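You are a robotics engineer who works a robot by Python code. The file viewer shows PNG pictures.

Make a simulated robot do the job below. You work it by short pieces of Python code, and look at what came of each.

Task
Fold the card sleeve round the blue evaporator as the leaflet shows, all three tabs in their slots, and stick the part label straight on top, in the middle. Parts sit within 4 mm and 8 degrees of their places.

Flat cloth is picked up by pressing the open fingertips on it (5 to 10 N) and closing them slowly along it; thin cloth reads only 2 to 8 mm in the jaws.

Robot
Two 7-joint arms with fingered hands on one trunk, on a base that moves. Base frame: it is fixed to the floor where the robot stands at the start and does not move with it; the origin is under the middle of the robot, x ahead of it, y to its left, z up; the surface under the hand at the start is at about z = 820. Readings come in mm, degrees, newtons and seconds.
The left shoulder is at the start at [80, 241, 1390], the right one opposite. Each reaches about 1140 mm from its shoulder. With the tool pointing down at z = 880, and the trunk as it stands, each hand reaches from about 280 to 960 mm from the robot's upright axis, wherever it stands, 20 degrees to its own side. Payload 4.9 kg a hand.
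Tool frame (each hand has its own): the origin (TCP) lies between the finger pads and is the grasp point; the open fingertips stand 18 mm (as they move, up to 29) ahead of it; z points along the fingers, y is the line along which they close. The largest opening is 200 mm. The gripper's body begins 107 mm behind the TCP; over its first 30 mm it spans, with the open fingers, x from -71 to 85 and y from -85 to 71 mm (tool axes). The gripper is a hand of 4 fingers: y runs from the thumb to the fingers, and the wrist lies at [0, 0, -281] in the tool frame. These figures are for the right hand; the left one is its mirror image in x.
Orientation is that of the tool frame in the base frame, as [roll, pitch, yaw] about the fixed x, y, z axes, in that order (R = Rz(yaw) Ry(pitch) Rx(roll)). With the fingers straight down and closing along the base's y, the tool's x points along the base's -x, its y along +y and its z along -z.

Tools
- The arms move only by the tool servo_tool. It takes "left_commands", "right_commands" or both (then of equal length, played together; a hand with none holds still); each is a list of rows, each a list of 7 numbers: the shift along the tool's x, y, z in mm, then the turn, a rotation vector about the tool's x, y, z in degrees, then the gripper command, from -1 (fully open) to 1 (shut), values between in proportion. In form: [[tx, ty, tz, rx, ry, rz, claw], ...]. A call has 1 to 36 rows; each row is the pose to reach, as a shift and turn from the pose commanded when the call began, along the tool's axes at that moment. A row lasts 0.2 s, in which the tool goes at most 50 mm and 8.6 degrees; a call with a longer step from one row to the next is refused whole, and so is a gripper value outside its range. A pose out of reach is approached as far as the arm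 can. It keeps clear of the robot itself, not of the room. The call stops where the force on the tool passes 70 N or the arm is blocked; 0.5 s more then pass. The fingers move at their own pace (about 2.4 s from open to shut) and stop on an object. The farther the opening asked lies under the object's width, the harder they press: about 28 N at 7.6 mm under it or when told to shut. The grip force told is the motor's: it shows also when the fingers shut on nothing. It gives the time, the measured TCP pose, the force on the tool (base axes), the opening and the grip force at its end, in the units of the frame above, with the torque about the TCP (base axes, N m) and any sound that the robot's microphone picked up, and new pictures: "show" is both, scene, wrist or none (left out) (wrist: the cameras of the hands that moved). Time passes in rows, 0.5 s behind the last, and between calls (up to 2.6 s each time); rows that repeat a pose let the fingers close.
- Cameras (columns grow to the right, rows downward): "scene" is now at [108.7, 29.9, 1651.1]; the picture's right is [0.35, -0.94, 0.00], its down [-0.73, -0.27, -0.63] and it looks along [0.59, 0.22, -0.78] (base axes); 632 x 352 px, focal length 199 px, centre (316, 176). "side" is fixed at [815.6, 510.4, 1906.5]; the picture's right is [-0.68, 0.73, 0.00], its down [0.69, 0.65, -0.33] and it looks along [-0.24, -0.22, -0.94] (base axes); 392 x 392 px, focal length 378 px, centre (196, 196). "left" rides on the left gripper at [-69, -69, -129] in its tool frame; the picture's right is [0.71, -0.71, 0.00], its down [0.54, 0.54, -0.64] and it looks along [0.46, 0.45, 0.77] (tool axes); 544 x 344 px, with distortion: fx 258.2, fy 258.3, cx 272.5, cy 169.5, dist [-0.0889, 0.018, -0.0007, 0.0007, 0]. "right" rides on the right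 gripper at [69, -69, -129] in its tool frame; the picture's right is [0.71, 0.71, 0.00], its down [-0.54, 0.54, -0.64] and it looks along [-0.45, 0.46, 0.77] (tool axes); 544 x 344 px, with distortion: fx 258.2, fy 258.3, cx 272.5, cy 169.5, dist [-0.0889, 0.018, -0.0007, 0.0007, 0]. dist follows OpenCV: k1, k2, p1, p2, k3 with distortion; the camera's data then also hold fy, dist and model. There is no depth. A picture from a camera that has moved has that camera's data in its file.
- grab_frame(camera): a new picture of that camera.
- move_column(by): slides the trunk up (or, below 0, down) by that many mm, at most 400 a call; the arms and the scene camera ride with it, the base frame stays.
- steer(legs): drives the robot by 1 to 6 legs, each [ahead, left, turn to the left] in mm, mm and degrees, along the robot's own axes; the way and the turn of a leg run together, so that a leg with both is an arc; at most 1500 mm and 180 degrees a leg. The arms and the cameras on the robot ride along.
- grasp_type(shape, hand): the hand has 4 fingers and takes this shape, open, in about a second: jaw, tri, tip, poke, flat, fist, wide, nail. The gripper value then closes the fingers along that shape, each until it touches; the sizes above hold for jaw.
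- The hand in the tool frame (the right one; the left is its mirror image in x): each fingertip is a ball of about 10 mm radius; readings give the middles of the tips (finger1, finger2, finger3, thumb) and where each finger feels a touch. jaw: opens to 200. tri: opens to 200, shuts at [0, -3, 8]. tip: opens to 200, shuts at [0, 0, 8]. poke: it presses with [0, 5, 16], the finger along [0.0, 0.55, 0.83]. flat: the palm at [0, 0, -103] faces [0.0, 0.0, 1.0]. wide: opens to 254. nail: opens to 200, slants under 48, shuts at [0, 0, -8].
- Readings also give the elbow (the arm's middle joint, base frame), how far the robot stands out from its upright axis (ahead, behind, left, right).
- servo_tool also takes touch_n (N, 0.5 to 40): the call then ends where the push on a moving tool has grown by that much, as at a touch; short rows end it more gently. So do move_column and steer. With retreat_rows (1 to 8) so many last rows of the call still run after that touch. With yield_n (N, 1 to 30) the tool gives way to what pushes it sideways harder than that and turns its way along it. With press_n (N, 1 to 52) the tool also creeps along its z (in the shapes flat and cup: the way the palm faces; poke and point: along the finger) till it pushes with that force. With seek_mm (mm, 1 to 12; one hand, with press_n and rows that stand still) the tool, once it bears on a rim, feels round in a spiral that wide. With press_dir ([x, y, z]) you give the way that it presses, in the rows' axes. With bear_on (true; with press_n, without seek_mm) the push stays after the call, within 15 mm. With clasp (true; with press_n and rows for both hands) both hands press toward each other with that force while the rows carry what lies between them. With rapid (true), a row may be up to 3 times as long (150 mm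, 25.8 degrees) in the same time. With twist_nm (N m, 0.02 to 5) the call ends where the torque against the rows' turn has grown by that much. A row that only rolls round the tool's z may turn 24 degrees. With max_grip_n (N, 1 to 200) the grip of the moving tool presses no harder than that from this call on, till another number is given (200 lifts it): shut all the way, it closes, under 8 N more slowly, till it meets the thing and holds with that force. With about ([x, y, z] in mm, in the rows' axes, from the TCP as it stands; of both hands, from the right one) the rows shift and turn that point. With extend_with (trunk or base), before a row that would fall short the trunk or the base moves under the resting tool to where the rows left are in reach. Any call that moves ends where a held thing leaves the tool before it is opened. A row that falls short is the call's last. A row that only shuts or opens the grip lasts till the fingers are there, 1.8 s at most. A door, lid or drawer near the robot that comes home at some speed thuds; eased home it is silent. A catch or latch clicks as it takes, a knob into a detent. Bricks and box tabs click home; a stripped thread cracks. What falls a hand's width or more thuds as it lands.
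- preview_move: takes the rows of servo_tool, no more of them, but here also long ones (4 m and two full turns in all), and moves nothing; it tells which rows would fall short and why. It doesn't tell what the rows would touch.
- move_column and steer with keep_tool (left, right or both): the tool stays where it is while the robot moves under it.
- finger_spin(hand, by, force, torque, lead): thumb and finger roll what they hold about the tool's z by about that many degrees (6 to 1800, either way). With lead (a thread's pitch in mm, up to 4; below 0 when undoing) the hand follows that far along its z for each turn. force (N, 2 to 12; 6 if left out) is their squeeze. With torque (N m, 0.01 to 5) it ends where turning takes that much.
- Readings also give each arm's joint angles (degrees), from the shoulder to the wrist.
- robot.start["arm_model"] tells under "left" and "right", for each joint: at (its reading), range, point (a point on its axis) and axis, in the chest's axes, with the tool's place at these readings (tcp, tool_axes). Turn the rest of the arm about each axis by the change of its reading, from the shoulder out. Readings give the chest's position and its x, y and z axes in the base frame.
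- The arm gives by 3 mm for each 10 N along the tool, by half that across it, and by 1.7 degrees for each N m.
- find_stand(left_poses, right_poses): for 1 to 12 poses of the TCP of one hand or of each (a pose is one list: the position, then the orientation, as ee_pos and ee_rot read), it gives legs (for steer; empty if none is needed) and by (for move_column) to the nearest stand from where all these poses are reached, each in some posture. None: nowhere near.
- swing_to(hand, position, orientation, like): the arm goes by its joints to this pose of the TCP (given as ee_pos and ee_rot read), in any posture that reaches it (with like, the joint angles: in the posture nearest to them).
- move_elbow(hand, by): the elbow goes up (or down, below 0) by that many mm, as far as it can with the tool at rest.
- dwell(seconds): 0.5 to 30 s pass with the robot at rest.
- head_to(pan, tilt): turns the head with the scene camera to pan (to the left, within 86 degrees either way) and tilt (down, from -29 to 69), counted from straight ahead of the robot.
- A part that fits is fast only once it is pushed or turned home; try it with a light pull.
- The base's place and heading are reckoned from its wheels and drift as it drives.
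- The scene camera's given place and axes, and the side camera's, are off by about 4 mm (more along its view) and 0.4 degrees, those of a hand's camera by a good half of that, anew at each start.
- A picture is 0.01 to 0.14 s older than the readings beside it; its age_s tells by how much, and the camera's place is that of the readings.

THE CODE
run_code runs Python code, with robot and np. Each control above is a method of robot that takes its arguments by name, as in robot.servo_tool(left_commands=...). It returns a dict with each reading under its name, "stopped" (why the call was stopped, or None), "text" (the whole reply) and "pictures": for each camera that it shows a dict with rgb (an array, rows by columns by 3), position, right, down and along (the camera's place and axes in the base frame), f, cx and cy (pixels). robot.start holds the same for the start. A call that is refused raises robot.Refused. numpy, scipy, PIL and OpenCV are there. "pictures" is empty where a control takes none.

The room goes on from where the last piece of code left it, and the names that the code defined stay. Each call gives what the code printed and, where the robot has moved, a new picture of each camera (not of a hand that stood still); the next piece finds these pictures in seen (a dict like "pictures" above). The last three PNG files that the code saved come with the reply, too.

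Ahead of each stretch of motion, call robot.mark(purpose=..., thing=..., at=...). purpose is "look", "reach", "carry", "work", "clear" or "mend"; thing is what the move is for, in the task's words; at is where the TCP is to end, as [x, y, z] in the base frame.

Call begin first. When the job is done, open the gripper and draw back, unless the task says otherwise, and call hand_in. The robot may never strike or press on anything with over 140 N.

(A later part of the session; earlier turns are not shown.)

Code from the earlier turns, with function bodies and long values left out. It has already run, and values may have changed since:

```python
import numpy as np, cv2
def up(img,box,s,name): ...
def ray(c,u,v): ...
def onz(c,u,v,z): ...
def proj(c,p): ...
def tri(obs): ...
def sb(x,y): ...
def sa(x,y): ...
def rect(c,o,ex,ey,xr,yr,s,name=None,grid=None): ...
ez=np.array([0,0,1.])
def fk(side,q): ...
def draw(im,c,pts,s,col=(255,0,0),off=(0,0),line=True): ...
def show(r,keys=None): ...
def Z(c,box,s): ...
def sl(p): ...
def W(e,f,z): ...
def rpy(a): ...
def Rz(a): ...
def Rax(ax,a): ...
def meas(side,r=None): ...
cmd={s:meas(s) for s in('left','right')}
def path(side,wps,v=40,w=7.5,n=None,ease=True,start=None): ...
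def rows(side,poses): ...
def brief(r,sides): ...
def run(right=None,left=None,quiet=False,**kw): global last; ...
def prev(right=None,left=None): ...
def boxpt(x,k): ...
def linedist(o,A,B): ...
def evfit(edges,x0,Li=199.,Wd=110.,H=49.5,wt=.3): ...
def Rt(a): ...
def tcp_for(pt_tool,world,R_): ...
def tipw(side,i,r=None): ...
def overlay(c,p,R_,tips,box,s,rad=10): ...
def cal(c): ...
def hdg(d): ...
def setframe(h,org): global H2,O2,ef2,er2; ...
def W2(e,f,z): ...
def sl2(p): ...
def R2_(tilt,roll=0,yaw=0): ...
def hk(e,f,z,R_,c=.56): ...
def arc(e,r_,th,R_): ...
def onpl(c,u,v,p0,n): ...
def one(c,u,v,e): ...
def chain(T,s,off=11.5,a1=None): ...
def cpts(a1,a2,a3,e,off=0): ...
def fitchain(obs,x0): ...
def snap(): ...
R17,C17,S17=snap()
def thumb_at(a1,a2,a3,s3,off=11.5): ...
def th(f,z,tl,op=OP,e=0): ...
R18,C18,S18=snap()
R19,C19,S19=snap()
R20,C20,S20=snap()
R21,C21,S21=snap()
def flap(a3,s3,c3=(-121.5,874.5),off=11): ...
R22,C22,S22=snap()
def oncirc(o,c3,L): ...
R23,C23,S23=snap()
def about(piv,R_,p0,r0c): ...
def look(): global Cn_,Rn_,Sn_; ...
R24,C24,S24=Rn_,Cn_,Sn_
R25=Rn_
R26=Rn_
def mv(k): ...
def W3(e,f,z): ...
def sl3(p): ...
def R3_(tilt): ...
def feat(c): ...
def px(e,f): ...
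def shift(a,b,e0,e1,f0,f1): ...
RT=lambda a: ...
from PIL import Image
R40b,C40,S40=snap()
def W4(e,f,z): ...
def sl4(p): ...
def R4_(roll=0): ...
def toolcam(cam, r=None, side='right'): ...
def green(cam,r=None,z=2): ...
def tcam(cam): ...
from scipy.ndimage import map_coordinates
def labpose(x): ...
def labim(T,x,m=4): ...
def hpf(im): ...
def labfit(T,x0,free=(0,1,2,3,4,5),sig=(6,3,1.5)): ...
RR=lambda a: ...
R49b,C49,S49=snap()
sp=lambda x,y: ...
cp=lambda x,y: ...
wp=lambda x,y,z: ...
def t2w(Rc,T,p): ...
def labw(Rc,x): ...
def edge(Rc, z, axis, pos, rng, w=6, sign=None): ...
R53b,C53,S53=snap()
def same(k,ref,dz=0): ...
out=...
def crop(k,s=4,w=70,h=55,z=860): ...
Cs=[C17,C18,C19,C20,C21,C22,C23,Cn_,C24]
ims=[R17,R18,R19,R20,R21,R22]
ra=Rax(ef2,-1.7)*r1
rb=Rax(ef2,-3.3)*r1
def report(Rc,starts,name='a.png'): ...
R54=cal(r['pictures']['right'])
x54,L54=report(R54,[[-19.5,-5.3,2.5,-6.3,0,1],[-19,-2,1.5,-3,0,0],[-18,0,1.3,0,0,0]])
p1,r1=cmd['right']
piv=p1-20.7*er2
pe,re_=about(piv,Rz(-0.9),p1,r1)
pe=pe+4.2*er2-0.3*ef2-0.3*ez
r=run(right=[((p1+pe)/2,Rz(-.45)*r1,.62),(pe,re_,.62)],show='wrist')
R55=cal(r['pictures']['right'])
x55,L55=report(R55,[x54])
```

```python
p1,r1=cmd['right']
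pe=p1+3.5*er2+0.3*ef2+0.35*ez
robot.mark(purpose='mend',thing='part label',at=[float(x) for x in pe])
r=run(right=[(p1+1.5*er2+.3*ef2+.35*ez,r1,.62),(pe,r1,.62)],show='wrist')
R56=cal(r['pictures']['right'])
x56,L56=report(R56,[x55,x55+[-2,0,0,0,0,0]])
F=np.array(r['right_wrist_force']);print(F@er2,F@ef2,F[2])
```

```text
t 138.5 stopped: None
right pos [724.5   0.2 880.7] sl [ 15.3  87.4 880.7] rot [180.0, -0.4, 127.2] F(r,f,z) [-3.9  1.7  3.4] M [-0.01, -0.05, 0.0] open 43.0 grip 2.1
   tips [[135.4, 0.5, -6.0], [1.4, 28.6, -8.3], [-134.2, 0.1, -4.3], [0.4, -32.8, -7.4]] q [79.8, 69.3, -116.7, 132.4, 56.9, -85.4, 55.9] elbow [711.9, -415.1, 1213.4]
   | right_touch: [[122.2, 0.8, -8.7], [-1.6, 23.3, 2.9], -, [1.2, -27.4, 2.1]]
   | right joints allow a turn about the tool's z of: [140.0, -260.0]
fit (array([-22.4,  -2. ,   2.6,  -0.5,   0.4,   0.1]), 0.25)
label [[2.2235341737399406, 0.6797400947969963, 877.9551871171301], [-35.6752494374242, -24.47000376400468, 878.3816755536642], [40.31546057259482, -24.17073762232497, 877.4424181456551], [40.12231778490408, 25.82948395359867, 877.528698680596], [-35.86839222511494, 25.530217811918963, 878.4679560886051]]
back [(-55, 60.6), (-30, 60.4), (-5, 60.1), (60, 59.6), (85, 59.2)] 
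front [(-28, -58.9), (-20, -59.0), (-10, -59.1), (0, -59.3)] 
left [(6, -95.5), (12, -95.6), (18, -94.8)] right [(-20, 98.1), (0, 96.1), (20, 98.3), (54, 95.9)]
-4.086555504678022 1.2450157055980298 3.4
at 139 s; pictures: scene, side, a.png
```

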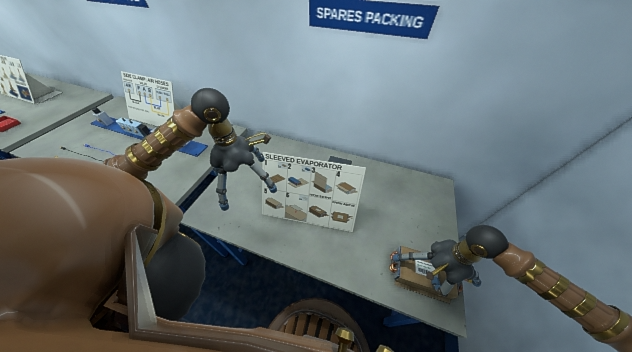

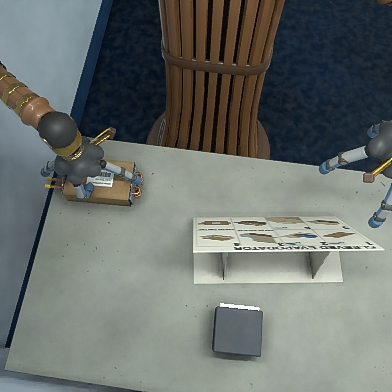

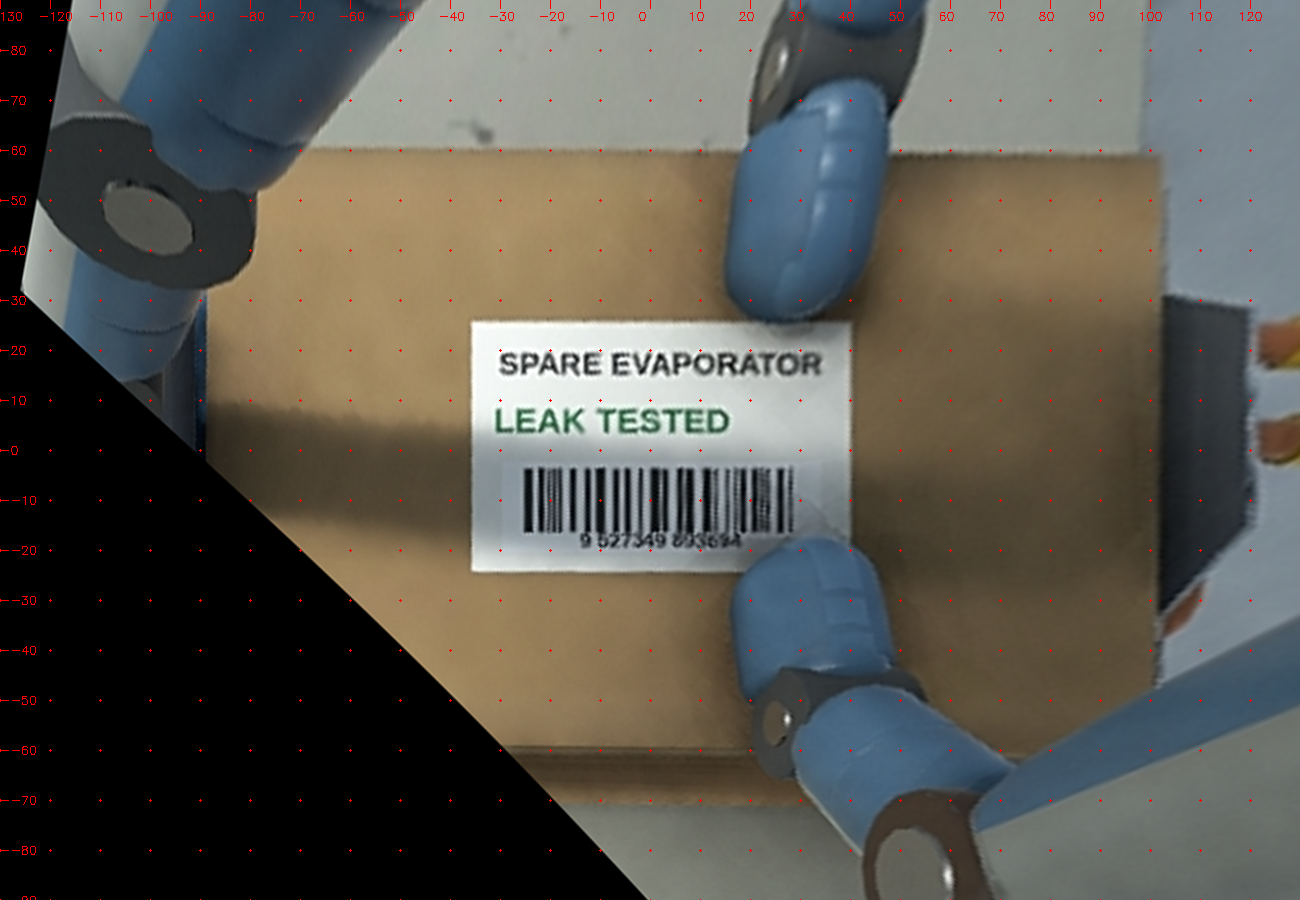

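```python
from scipy.ndimage import gaussian_filter1d
def edgeL(T,x,axis,pos,rng,w=4,dz=.3):
    o,ex,ey=labpose(x);n=np.cross(ex,ey);n*=np.sign(n[2]);o=o+dz*n;out=[]
    for t in rng:
        s=np.arange(pos-w,pos+w,.05);acc=0
        for dt in np.linspace(-2.5,2.5,11):
            pts=o+(s[:,None]*ex+(t+dt)*ey if axis==0 else s[:,None]*ey+(t+dt)*ex);uv=proj(T,pts)
            acc=acc+np.stack([map_coordinates(T['rgb'][...,k].astype(float),[uv[:,1],uv[:,0]],order=1,mode='nearest') for k in range(3)],1)
        d=np.linalg.norm(gaussian_filter1d(acc,8,axis=0,order=1),axis=1);out.append(round(float(s[d.argmax()]),2))
    return out
ims=[]
for nm,Rc,x in (('54',R54,x54),('55',R55,x55),('56',R56,x56)):
    T=tcam(Rc)
    for xx in (x,labfit(T,np.r_[x[:4],0.3,0.0],free=(0,1,2,3))[0]):
        print(nm,xx.tolist())
        print('  back',edgeL(T,xx,1,59,(-50,-30,-5,62,88)),'front',edgeL(T,xx,1,-59,(-22,-15,-5,4),w=1.8))
        print('  left',edgeL(T,xx,0,-91,(4,8,12),w=2.5),'right',edgeL(T,xx,0,100,(-20,0,20,54)))
        print('  label l,r',edgeL(T,xx,0,-38,(-15,0,15),dz=0),edgeL(T,xx,0,38,(-5,5,15),dz=0),'f,b',edgeL(T,xx,1,-25,(-30,-10,5),dz=0),edgeL(T,xx,1,25,(-30,-10,5),dz=0))
    o,ex,ey=labpose(xx);ims.append(rect(T,o,ex,ey,(-110,130),(-70,70),3))
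Image.fromarray(np.vstack(ims)).save('a.png')
```

```text
54 [-20.67, 0.29, 2.69, -0.21, 0.09, -0.08]
  back [59.5, 61.6, 59.45, 59.05, 59.05] front [-59.65, -59.75, -59.95, -60.05]
  left [-90.75, -90.8, -90.75] right [100.6, 100.75, 101.25, 101.55]
  label l,r [-38.05, -38.05, -38.0] [37.85, 37.95, 37.95] f,b [-25.0, -25.05, -25.1] [24.7, 24.75, 24.8]
54 [-20.72, 0.22, 2.56, -0.23, 0.3, 0.0]
  back [59.35, 61.5, 59.45, 59.3, 59.35] front [-59.6, -59.7, -59.85, -60.0]
  left [-90.55, -90.6, -90.55] right [100.85, 101.1, 101.6, 101.95]
  label l,r [-38.05, -38.0, -38.0] [37.9, 38.0, 38.05] f,b [-25.0, -25.05, -25.05] [24.65, 24.75, 24.85]
55 [-22.26, -1.44, 2.44, -0.58, 0.36, 0.15]
  back [59.4, 59.3, 59.45, 59.4, 59.3] front [-59.7, -59.75, -59.9, -60.0]
  left [-90.8, -90.85, -90.75] right [100.65, 100.7, 101.1, 101.5]
  label l,r [-38.05, -38.0, -38.0] [37.9, 37.95, 37.95] f,b [-24.95, -25.0, -25.1] [24.75, 24.75, 24.8]
55 [-22.25, -1.42, 2.48, -0.6, 0.3, 0.0]
  back [59.35, 59.2, 59.3, 59.2, 59.05] front [-59.7, -59.75, -59.9, -60.0]
  left [-90.85, -90.9, -90.8] right [100.65, 100.65, 101.0, 101.25]
  label l,r [-38.05, -38.05, -38.0] [37.9, 37.9, 37.95] f,b [-24.95, -24.95, -25.1] [24.75, 24.75, 24.75]
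56 [-22.35, -1.97, 2.57, -0.48, 0.4, 0.05]
  back [59.4, 59.35, 59.35, 59.25, 59.15] front [-59.65, -59.7, -59.9, -59.95]
  left [-90.75, -90.75, -90.65] right [100.7, 100.85, 101.25, 101.4]
  label l,r [-38.05, -38.0, -38.0] [37.95, 37.95, 37.95] f,b [-25.05, -25.05, -25.0] [24.7, 24.75, 24.75]
56 [-22.33, -1.93, 2.63, -0.47, 0.3, 0.0]
  back [59.45, 59.35, 59.3, 59.15, 59.0] front [-59.65, -59.75, -59.9, -60.0]
  left [-90.8, -90.85, -90.75] right [100.6, 100.7, 101.1, 101.2]
  label l,r [-38.05, -38.0, -38.0] [37.9, 37.9, 37.95] f,b [-25.05, -25.1, -25.05] [24.7, 24.75, 24.75]
at 139 s; pictures: a.png
```

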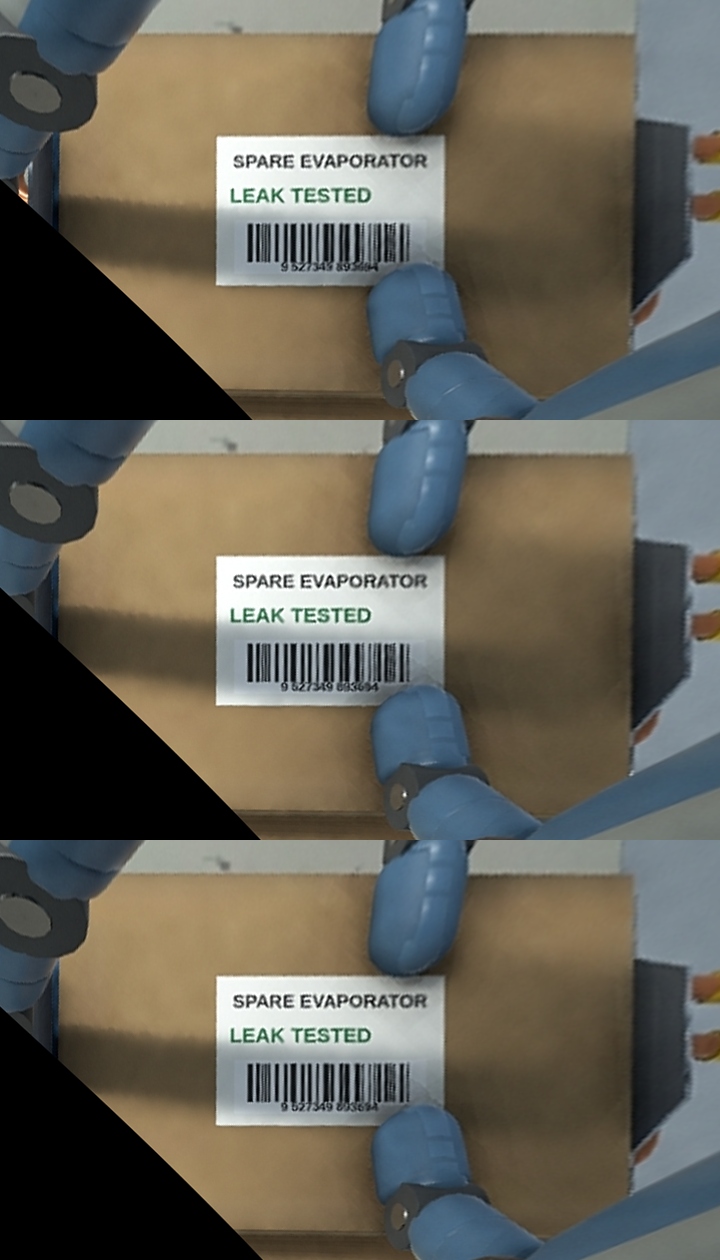

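```python
p1,r1=cmd['right']
pe=p1-23*er2-1.8*ef2+0.3*ez
robot.mark(purpose='mend',thing='part label',at=[float(x) for x in pe])
P=[(p1-1*er2+.5*ez,r1,.5),(p1-2*er2+2.2*ez-.5*ef2,r1,.5),(p1-10*er2+2.5*ez-1.5*ef2,r1,.5),(p1-20*er2+2.2*ez-1.8*ef2,r1,.5),(pe+1*ez,r1,.5),(pe,r1,.5)]
r=run(right=P,max_grip_n=10,show='wrist')
R57=cal(r['pictures']['right'])
def rep2(Rc,starts,name='a.png'):
    T=tcam(Rc);best=min((labfit(T,s) for s in starts),key=lambda a:a[1]);x=best[0];print('fit',best)
    o,ex,ey=labpose(x);rect(T,o,ex,ey,(-125,135),(-90,90),5,name,grid=10)
    return T,x
T57,x57=rep2(R57,[[0,0,2.5,-.5,.3,0],[-2,0,2.5,-.5,.3,0]])
print('back',edgeL(T57,x57,1,59,(-50,-30,45,62,88)),'front',edgeL(T57,x57,1,-59,(-35,-25,-15),w=1.8))
print('left',edgeL(T57,x57,0,-91,(-10,-5,0),w=3),'right',edgeL(T57,x57,0,100,(-20,0,20,54)))
```

```text
t 140.2 stopped: None
right pos [710.5  16.8 879.1] sl [ -6.4  88.9 879.1] rot [180.0, -0.4, 127.0] F(r,f,z) [1.3 1.2 1.8] M [0.04, -0.06, -0.02] open 47.2 grip 0.0
   tips [[133.9, -0.1, -4.3], [0.5, 32.6, -8.6], [-134.2, 0.1, -4.3], [0.3, -36.9, -8.0]] q [77.7, 67.8, -116.8, 133.2, 55.8, -87.1, 58.9] elbow [715.4, -401.1, 1204.9]
   | right_touch: [-, [-3.3, 27.8, 1.8], -, -]
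   | right joints allow a turn about the tool's z of: [140.0, -260.0]
fit (array([-1.6, -0.1,  1.9, -0.6,  0.4,  0.1]), 0.26)
back [59.6, 59.4, 59.05, 58.95, 58.9] front [-59.35, -59.5, -59.65]
left [-91.15, -91.1, -90.9] right [100.3, 100.55, 101.15, 101.25]
at 140 s; pictures: scene, right, side, a.png
```

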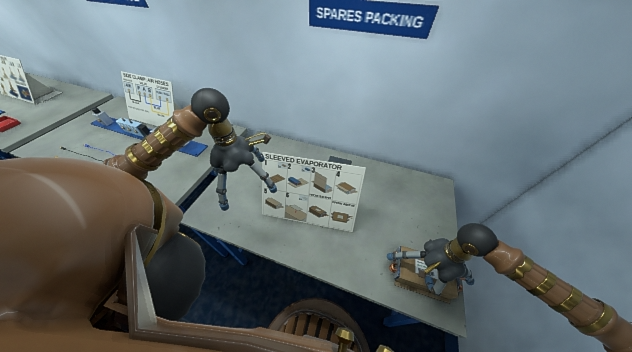

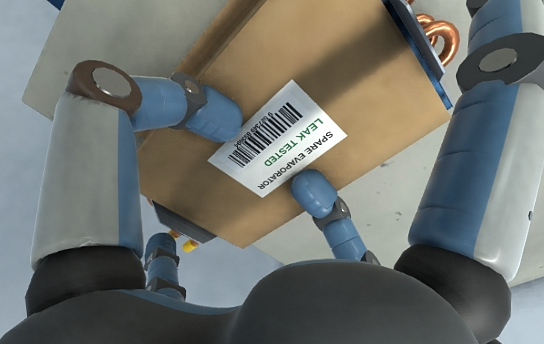

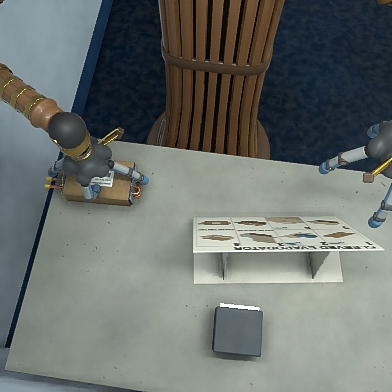

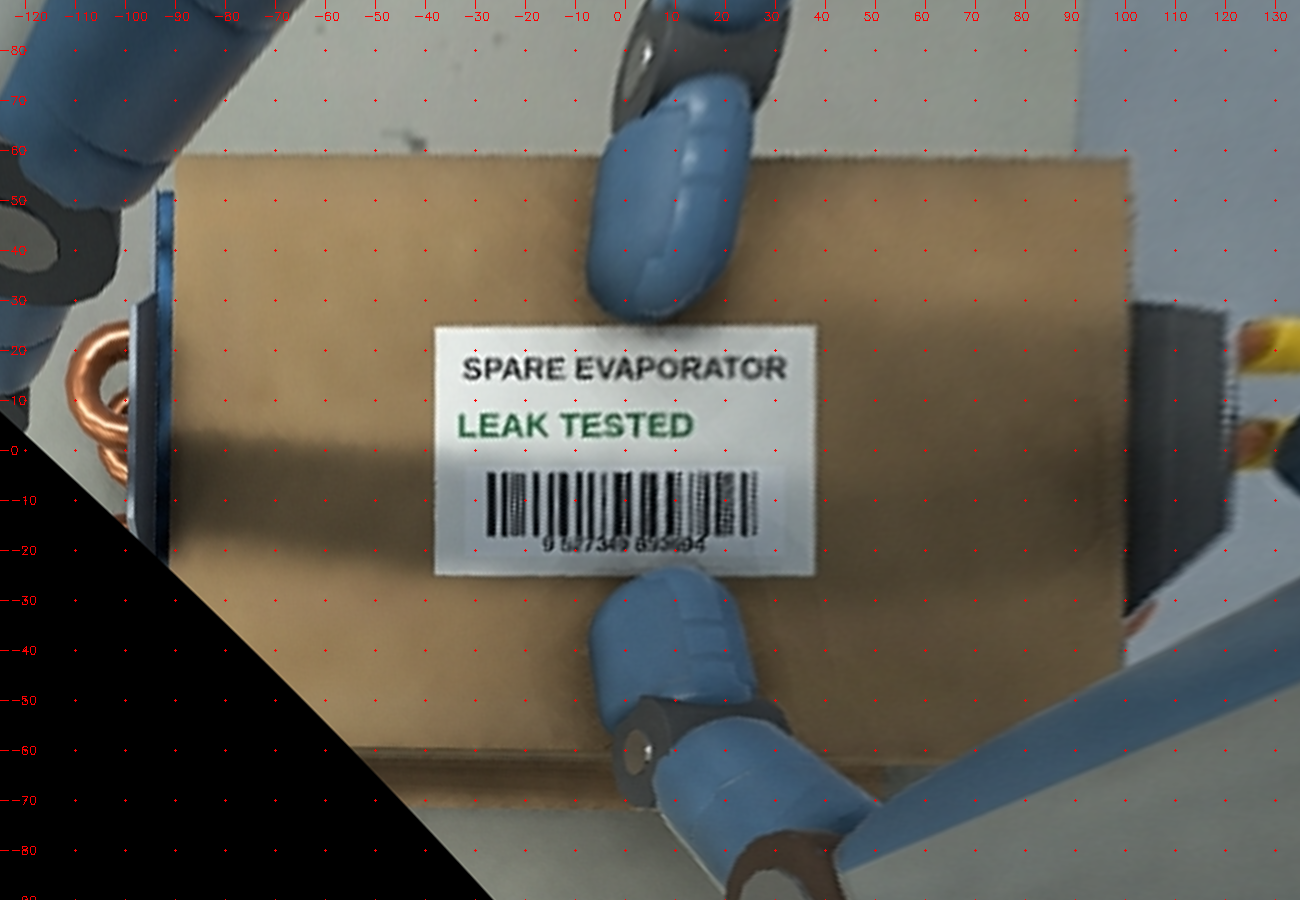

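```python
p1,r1=cmd['right']
pe=p1+5.5*er2-0.7*ef2
robot.mark(purpose='mend',thing='part label',at=[float(x) for x in pe])
P=[(p1,r1,.62)]+[(p1+(pe-p1)*a,r1,.62) for a in (.25,.6,1)]
r=run(right=P,max_grip_n=2,press_n=1.5,show='wrist')
R58=cal(r['pictures']['right'])
T58,x58=rep2(R58,[x57,x57+[-3,0,0,0,0,0]])
print('back',edgeL(T58,x58,1,59,(-50,-30,45,62,88)),'front',edgeL(T58,x58,1,-59,(-35,-25,-15),w=2.5))
print('left',edgeL(T58,x58,0,-93,(-10,-5,0),w=3.5),'right',edgeL(T58,x58,0,98,(-20,0,20,54),w=5))
F=np.array(r['right_wrist_force']);print(F@er2,F@ef2,F[2])
```

```text
t 141.5 stopped: None
right pos [712.4  11.6 879.1] sl [ -1.3  86.6 879.1] rot [179.9, -0.3, 127.2] F(r,f,z) [ 0.2  2.2 -0.1] M [0.01, 0.0, 0.02] open 44.8 grip 2.0
   tips [[137.6, -0.2, -7.2], [0.9, 31.7, -8.5], [-139.1, -0.4, -6.9], [-0.5, -32.8, -7.5]] q [78.4, 68.1, -116.9, 133.2, 56.0, -86.7, 58.2] elbow [718.8, -404.0, 1205.0]
   | right_touch: [-, [-1.2, 24.8, 2.1], -, -]
   | right joints allow a turn about the tool's z of: [140.0, -260.0]
fit (array([-5.4, -0.5,  2.2, -0.3,  0.3,  0.1]), 0.28)
back [59.45, 59.35, 59.2, 59.2, 59.05] front [-59.45, -59.55, -59.7]
left [-91.1, -91.0, -90.9] right [100.4, 100.65, 101.1, 101.2]
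-0.07580024709290423 2.2009666791073084 -0.1
at 141 s; pictures: scene, right, side, a.png
```

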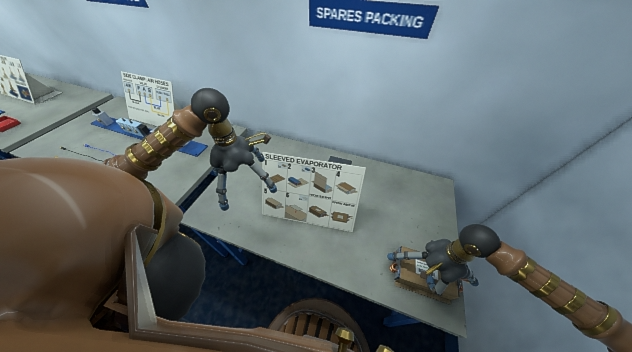

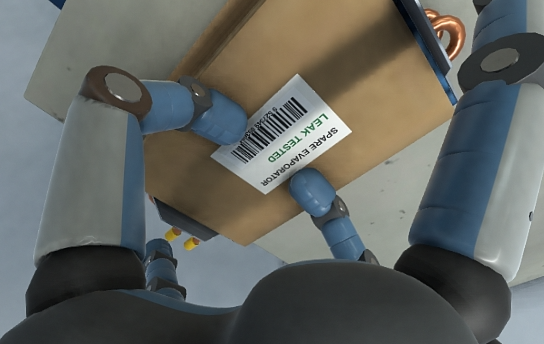

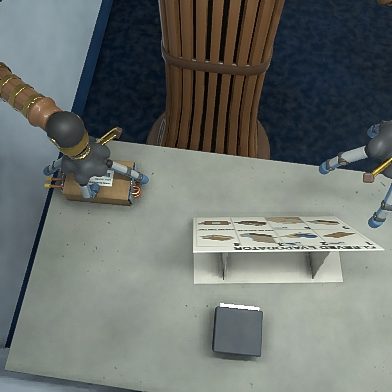

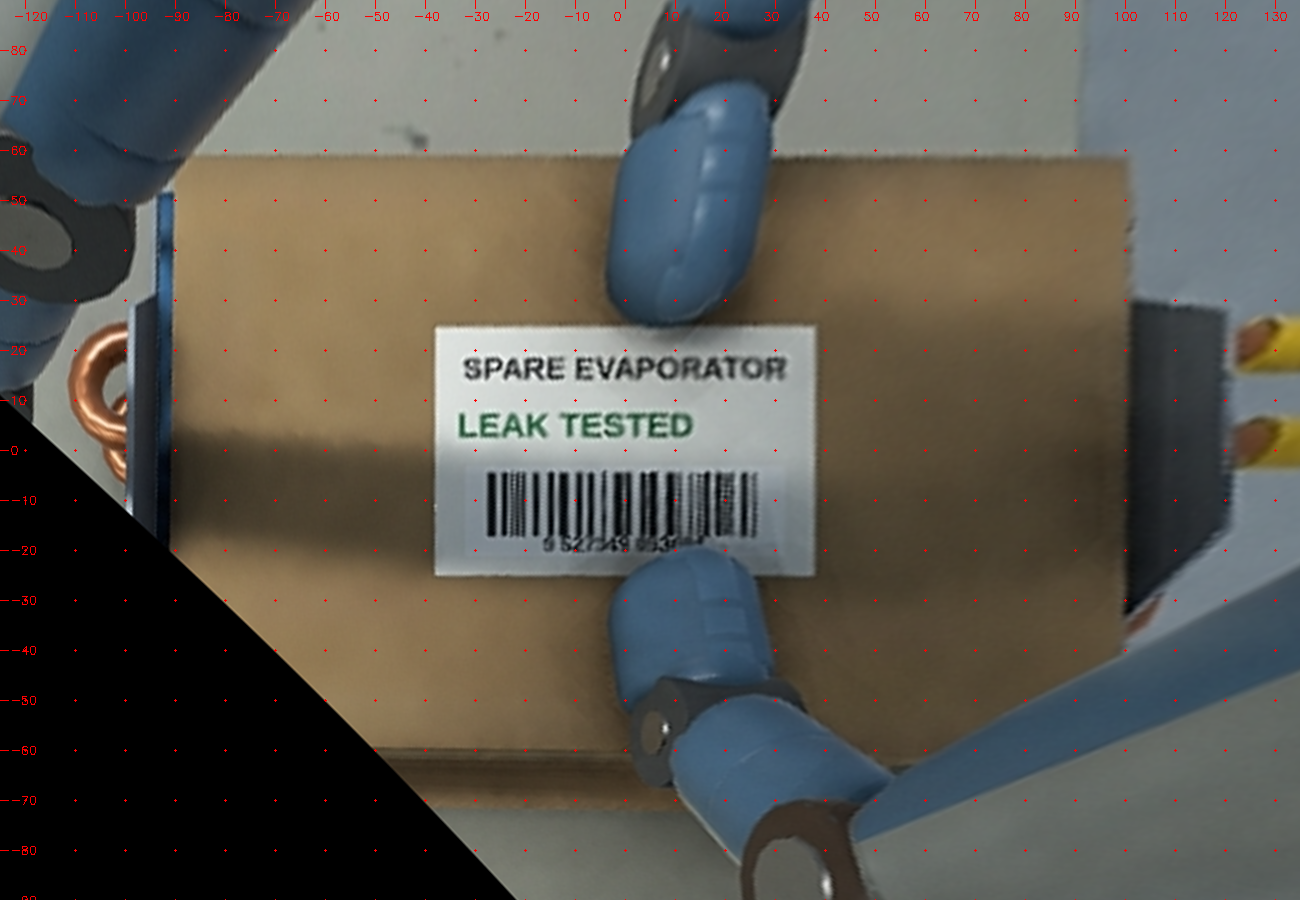

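```python
def tcp_of(Rc):
    T=tcam(Rc);p=t2w(Rc,T,[0,0,0]);M=np.array([t2w(Rc,T,v)-p for v in np.eye(3)]).T
    return p,M
for nm,k in (('24',R24),('25',R25),('26',R26),('n',Rn_),('58',R58)):
    p,M=tcp_of(k);B=np.array([er2,ef2,ez]);print(nm,sl2(p),'y',np.round(B@M[:,1],3).tolist(),'z',np.round(B@M[:,2],3).tolist(),'thumb@70',sl2(p+M@[0,-71,8]),'f2',sl2(p+M@[0,71,8]))
print(labw(R58,x58)[0],sl2(cmd['right'][0]))
for nm in ('hist','log','H','calls'):
    print(nm,nm in globals())
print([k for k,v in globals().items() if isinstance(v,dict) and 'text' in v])
Image.fromarray(np.vstack([cv2.resize(k['rgb'],None,fx=1.8,fy=1.8,interpolation=cv2.INTER_CUBIC) for k in (R25,Rn_)])).save('a.png')
```

```text
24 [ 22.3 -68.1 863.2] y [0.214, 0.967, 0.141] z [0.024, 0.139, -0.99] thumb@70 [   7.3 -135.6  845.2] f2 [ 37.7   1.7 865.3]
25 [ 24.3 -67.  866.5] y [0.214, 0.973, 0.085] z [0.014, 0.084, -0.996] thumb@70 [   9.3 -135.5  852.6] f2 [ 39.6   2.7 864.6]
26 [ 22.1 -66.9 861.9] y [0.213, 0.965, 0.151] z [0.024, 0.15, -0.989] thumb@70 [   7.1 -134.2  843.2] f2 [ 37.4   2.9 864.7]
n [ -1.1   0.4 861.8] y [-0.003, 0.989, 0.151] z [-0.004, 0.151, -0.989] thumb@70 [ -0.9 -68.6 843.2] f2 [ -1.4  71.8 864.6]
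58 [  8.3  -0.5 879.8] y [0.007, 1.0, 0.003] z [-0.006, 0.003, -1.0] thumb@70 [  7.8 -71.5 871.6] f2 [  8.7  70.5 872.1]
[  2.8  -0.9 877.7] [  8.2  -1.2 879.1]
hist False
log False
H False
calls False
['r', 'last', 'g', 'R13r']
at 141 s; pictures: a.png
```

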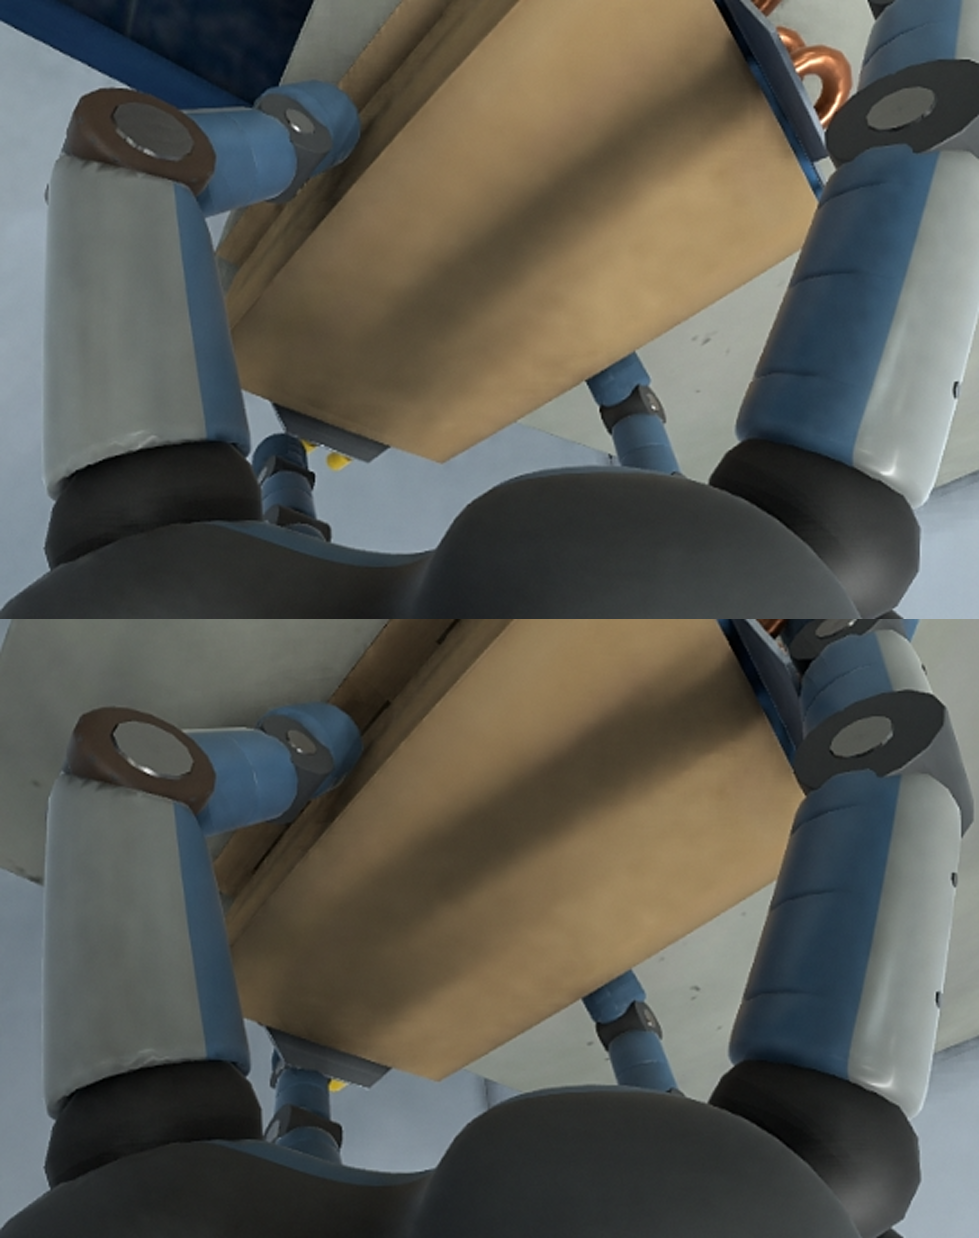

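```python
p1,r1=cmd['right']
pe=W2(7.7,-2,855);rt=Rax(er2,8.7)*r1
robot.mark(purpose='mend',thing='sleeve tabs',at=[float(x) for x in pe])
P=[(p1+dz*ez,r1,c_) for dz,c_ in ((3,.38),(7,.2),(11,.02),(14,-.16),(16,-.33),(16.5,-.5),(15,-.5))]
P+=path('right',[(pe,rt,-.5)],n=4,start=P[-1][:2]);P=[(p,r_,c_ if i<7 else -.5) for i,(p,r_,c_) in enumerate(P)]
r=run(right=P,max_grip_n=10,show='wrist')
R59=cal(r['pictures']['right'])
Image.fromarray(R59['rgb']).resize((1360,860),Image.LANCZOS).save('r.png')
print([sl2(tipw('right',i)).tolist() for i in range(4)])
```

```text
t 145.1 stopped: None
right pos [711.6  10.5 854. ] sl [ -1.1  85.3 854. ] rot [171.6, -0.2, 127.3] F(r,f,z) [0.1 0.1 0.5] M [0.02, 0.02, -0.02] open 148.8 grip 0.1
   tips [[145.3, 0.0, -13.1], [0.0, 84.4, 7.4], [-145.3, -0.2, -12.9], [-0.1, -85.4, 7.7]] q [83.3, 66.4, -123.9, 135.7, 42.4, -81.3, 59.3] elbow [686.9, -425.4, 1190.9]
   | right joints allow a turn about the tool's z of: [140.0, -270.0]
[[-136.64740331194034, -3.8891741653098393, 867.4665802589359], [8.924977344221098, 82.09249421548841, 859.0087618314644], [153.94767455243482, -5.07218535330334, 866.2251272687615], [8.351154235639648, -85.84114310579929, 833.9068857445608]]
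at 145 s; pictures: scene, right, side, r.png
```

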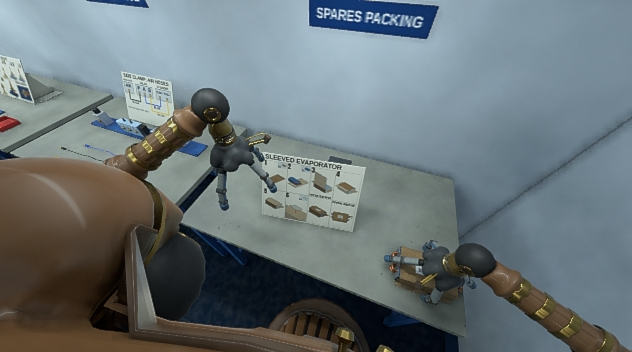

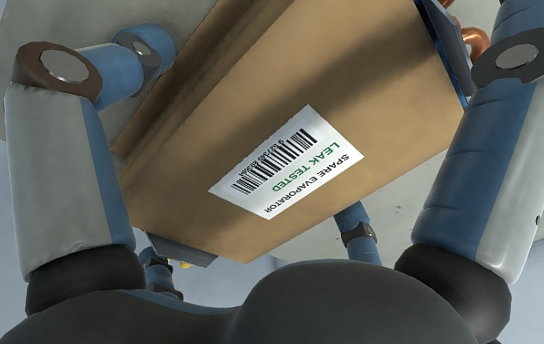

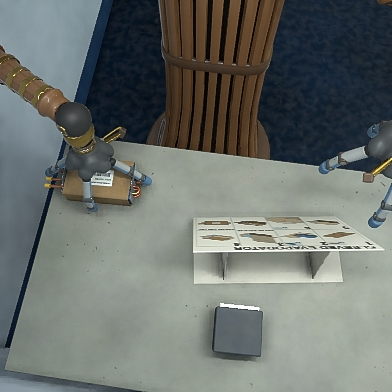

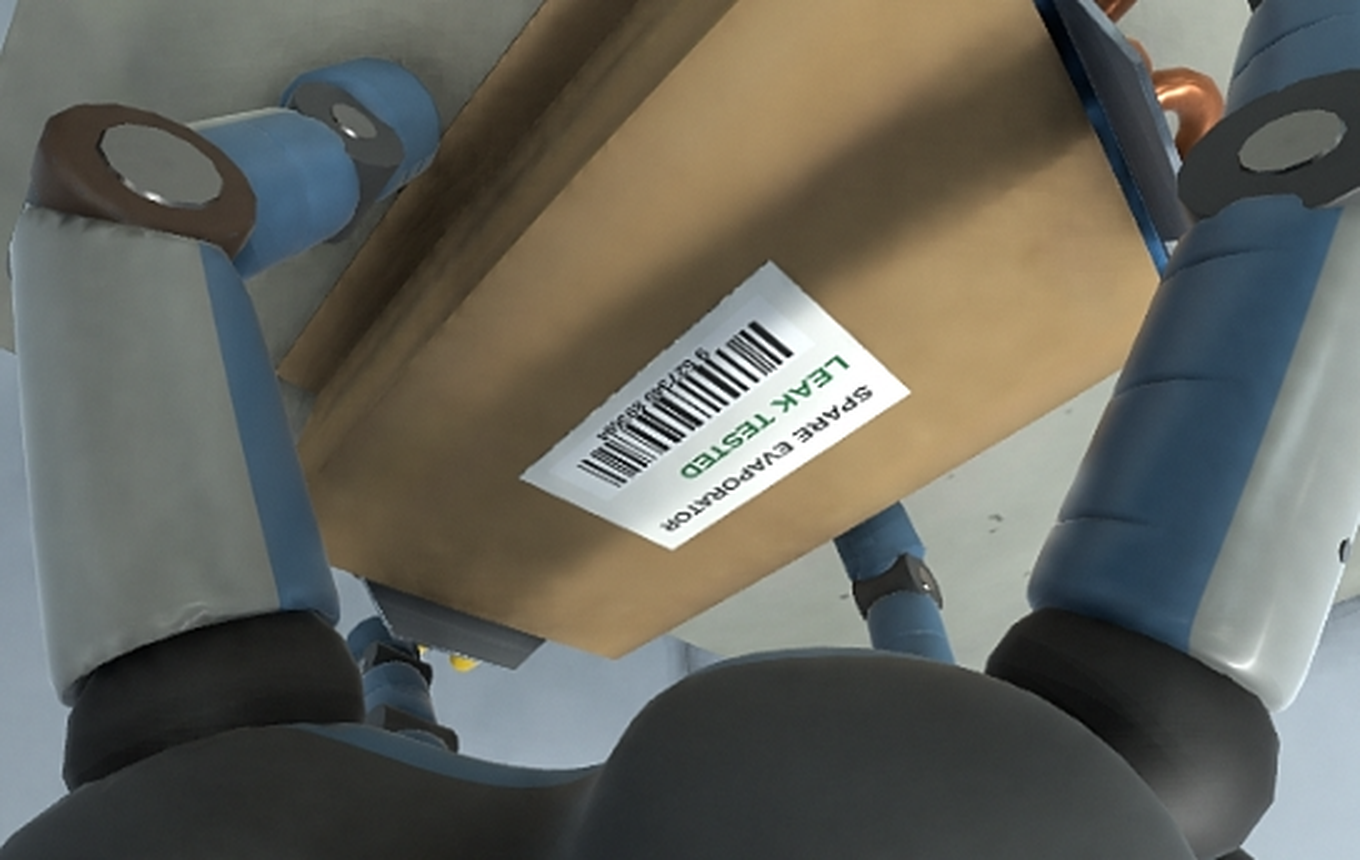

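```python
p1,r1=cmd['right']
pe=p1+7.5*ez+1*ef2
robot.mark(purpose='work',thing='sleeve tabs',at=[float(x) for x in pe])
P=[(p1+4*ez+.5*ef2,r1,-.42),(pe,r1,-.32),(pe,r1,-.14)]
r=run(right=P,max_grip_n=6,show='wrist')
R60=cal(r['pictures']['right'])
Image.fromarray(R60['rgb']).resize((1360,860),Image.LANCZOS).save('r.png')
print([sl2(tipw('right',i)).round(1).tolist() for i in range(4)])
```

```text
t 147.1 stopped: None
right pos [712.6  11.1 862.1] sl [ -0.8  86.4 862.1] rot [171.7, -0.2, 127.2] F(r,f,z) [0.4 0.6 0.6] M [-0.1, 0.01, -0.04] open 118.6 grip 5.9
   tips [[134.4, 0.0, -3.8], [0.2, 68.6, 8.1], [-132.5, -0.2, -1.7], [-1.4, -70.3, 8.3]] q [83.2, 66.8, -123.0, 136.4, 43.4, -82.1, 59.4] elbow [685.9, -428.9, 1189.9]
   | right_touch: [-, [-0.6, 61.1, 7.0], [-132.5, 8.2, 2.6], [0.6, -62.5, 9.4]]
   | right joints allow a turn about the tool's z of: [140.0, -270.0]
[[-125.6, -1.2, 866.3], [8.9, 67.7, 864.0], [141.2, -2.5, 863.3], [9.7, -69.7, 843.7]]
at 147 s; pictures: scene, right, side, r.png
```

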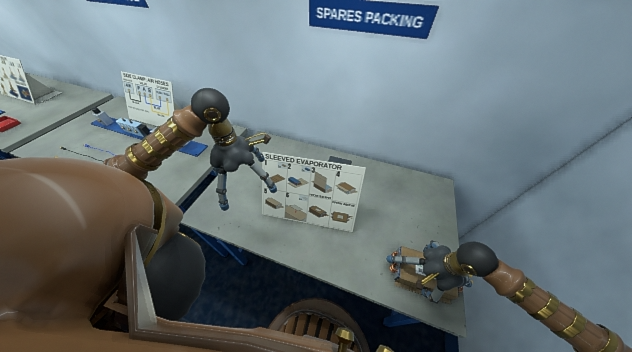

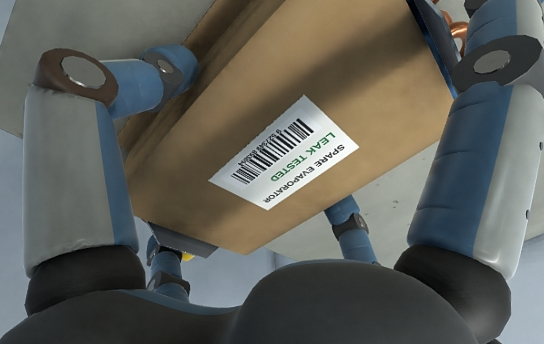

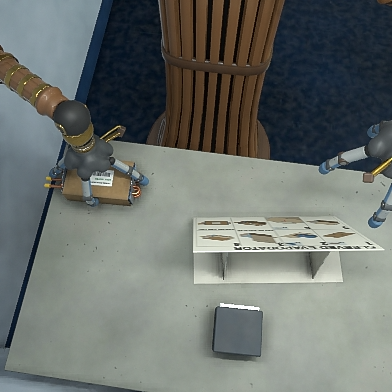

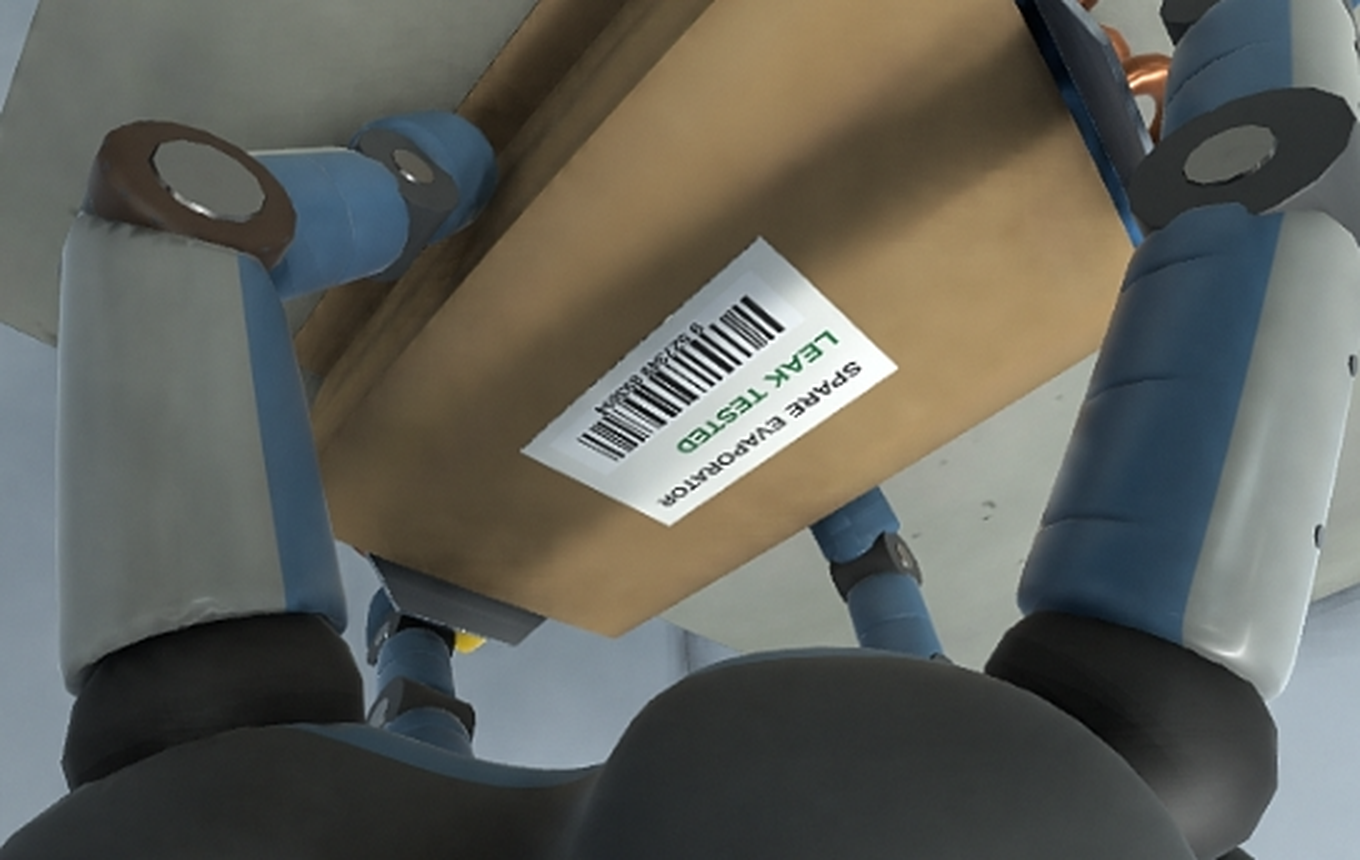

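```python
def strip(k,hd=None,org=None,gain=1.7,xr=(-100,110),yr=(-90,-35),s=6):
    p,M=tcp_of(k)
    if hd is None: ex,ey,o=er2,ef2,W2(0,0,820.8)
    else:
        ey=np.array([np.cos(np.radians(hd)),np.sin(np.radians(hd)),0]);ex=np.array([ey[1],-ey[0],0]);o=org
    return cv2.convertScaleAbs(rect(k,o,ex,ey,xr,yr,s,grid=10),alpha=gain)
Image.fromarray(np.vstack([strip(k) for k in (Rn_,R59,R60)])).save('a.png')
Image.fromarray(np.vstack([strip(k,25,W2(22,-67,820.8),1.4,yr=(-95,-25)) for k in (R17,R18,R26)])).save('b.png')
for k in (Rn_,R59,R60,R17,R18,R26): print(sl2(k['position']))
```

```text
[-67.7 -86.2 981.3]
[-59.3 -88.5 974.8]
[-59.6 -87.2 983.6]
[ -62.7 -140.7 1131.4]
[ -55.6 -119.9 1036. ]
[ -61.3 -137.   981.6]
at 147 s; pictures: a.png, b.png
```

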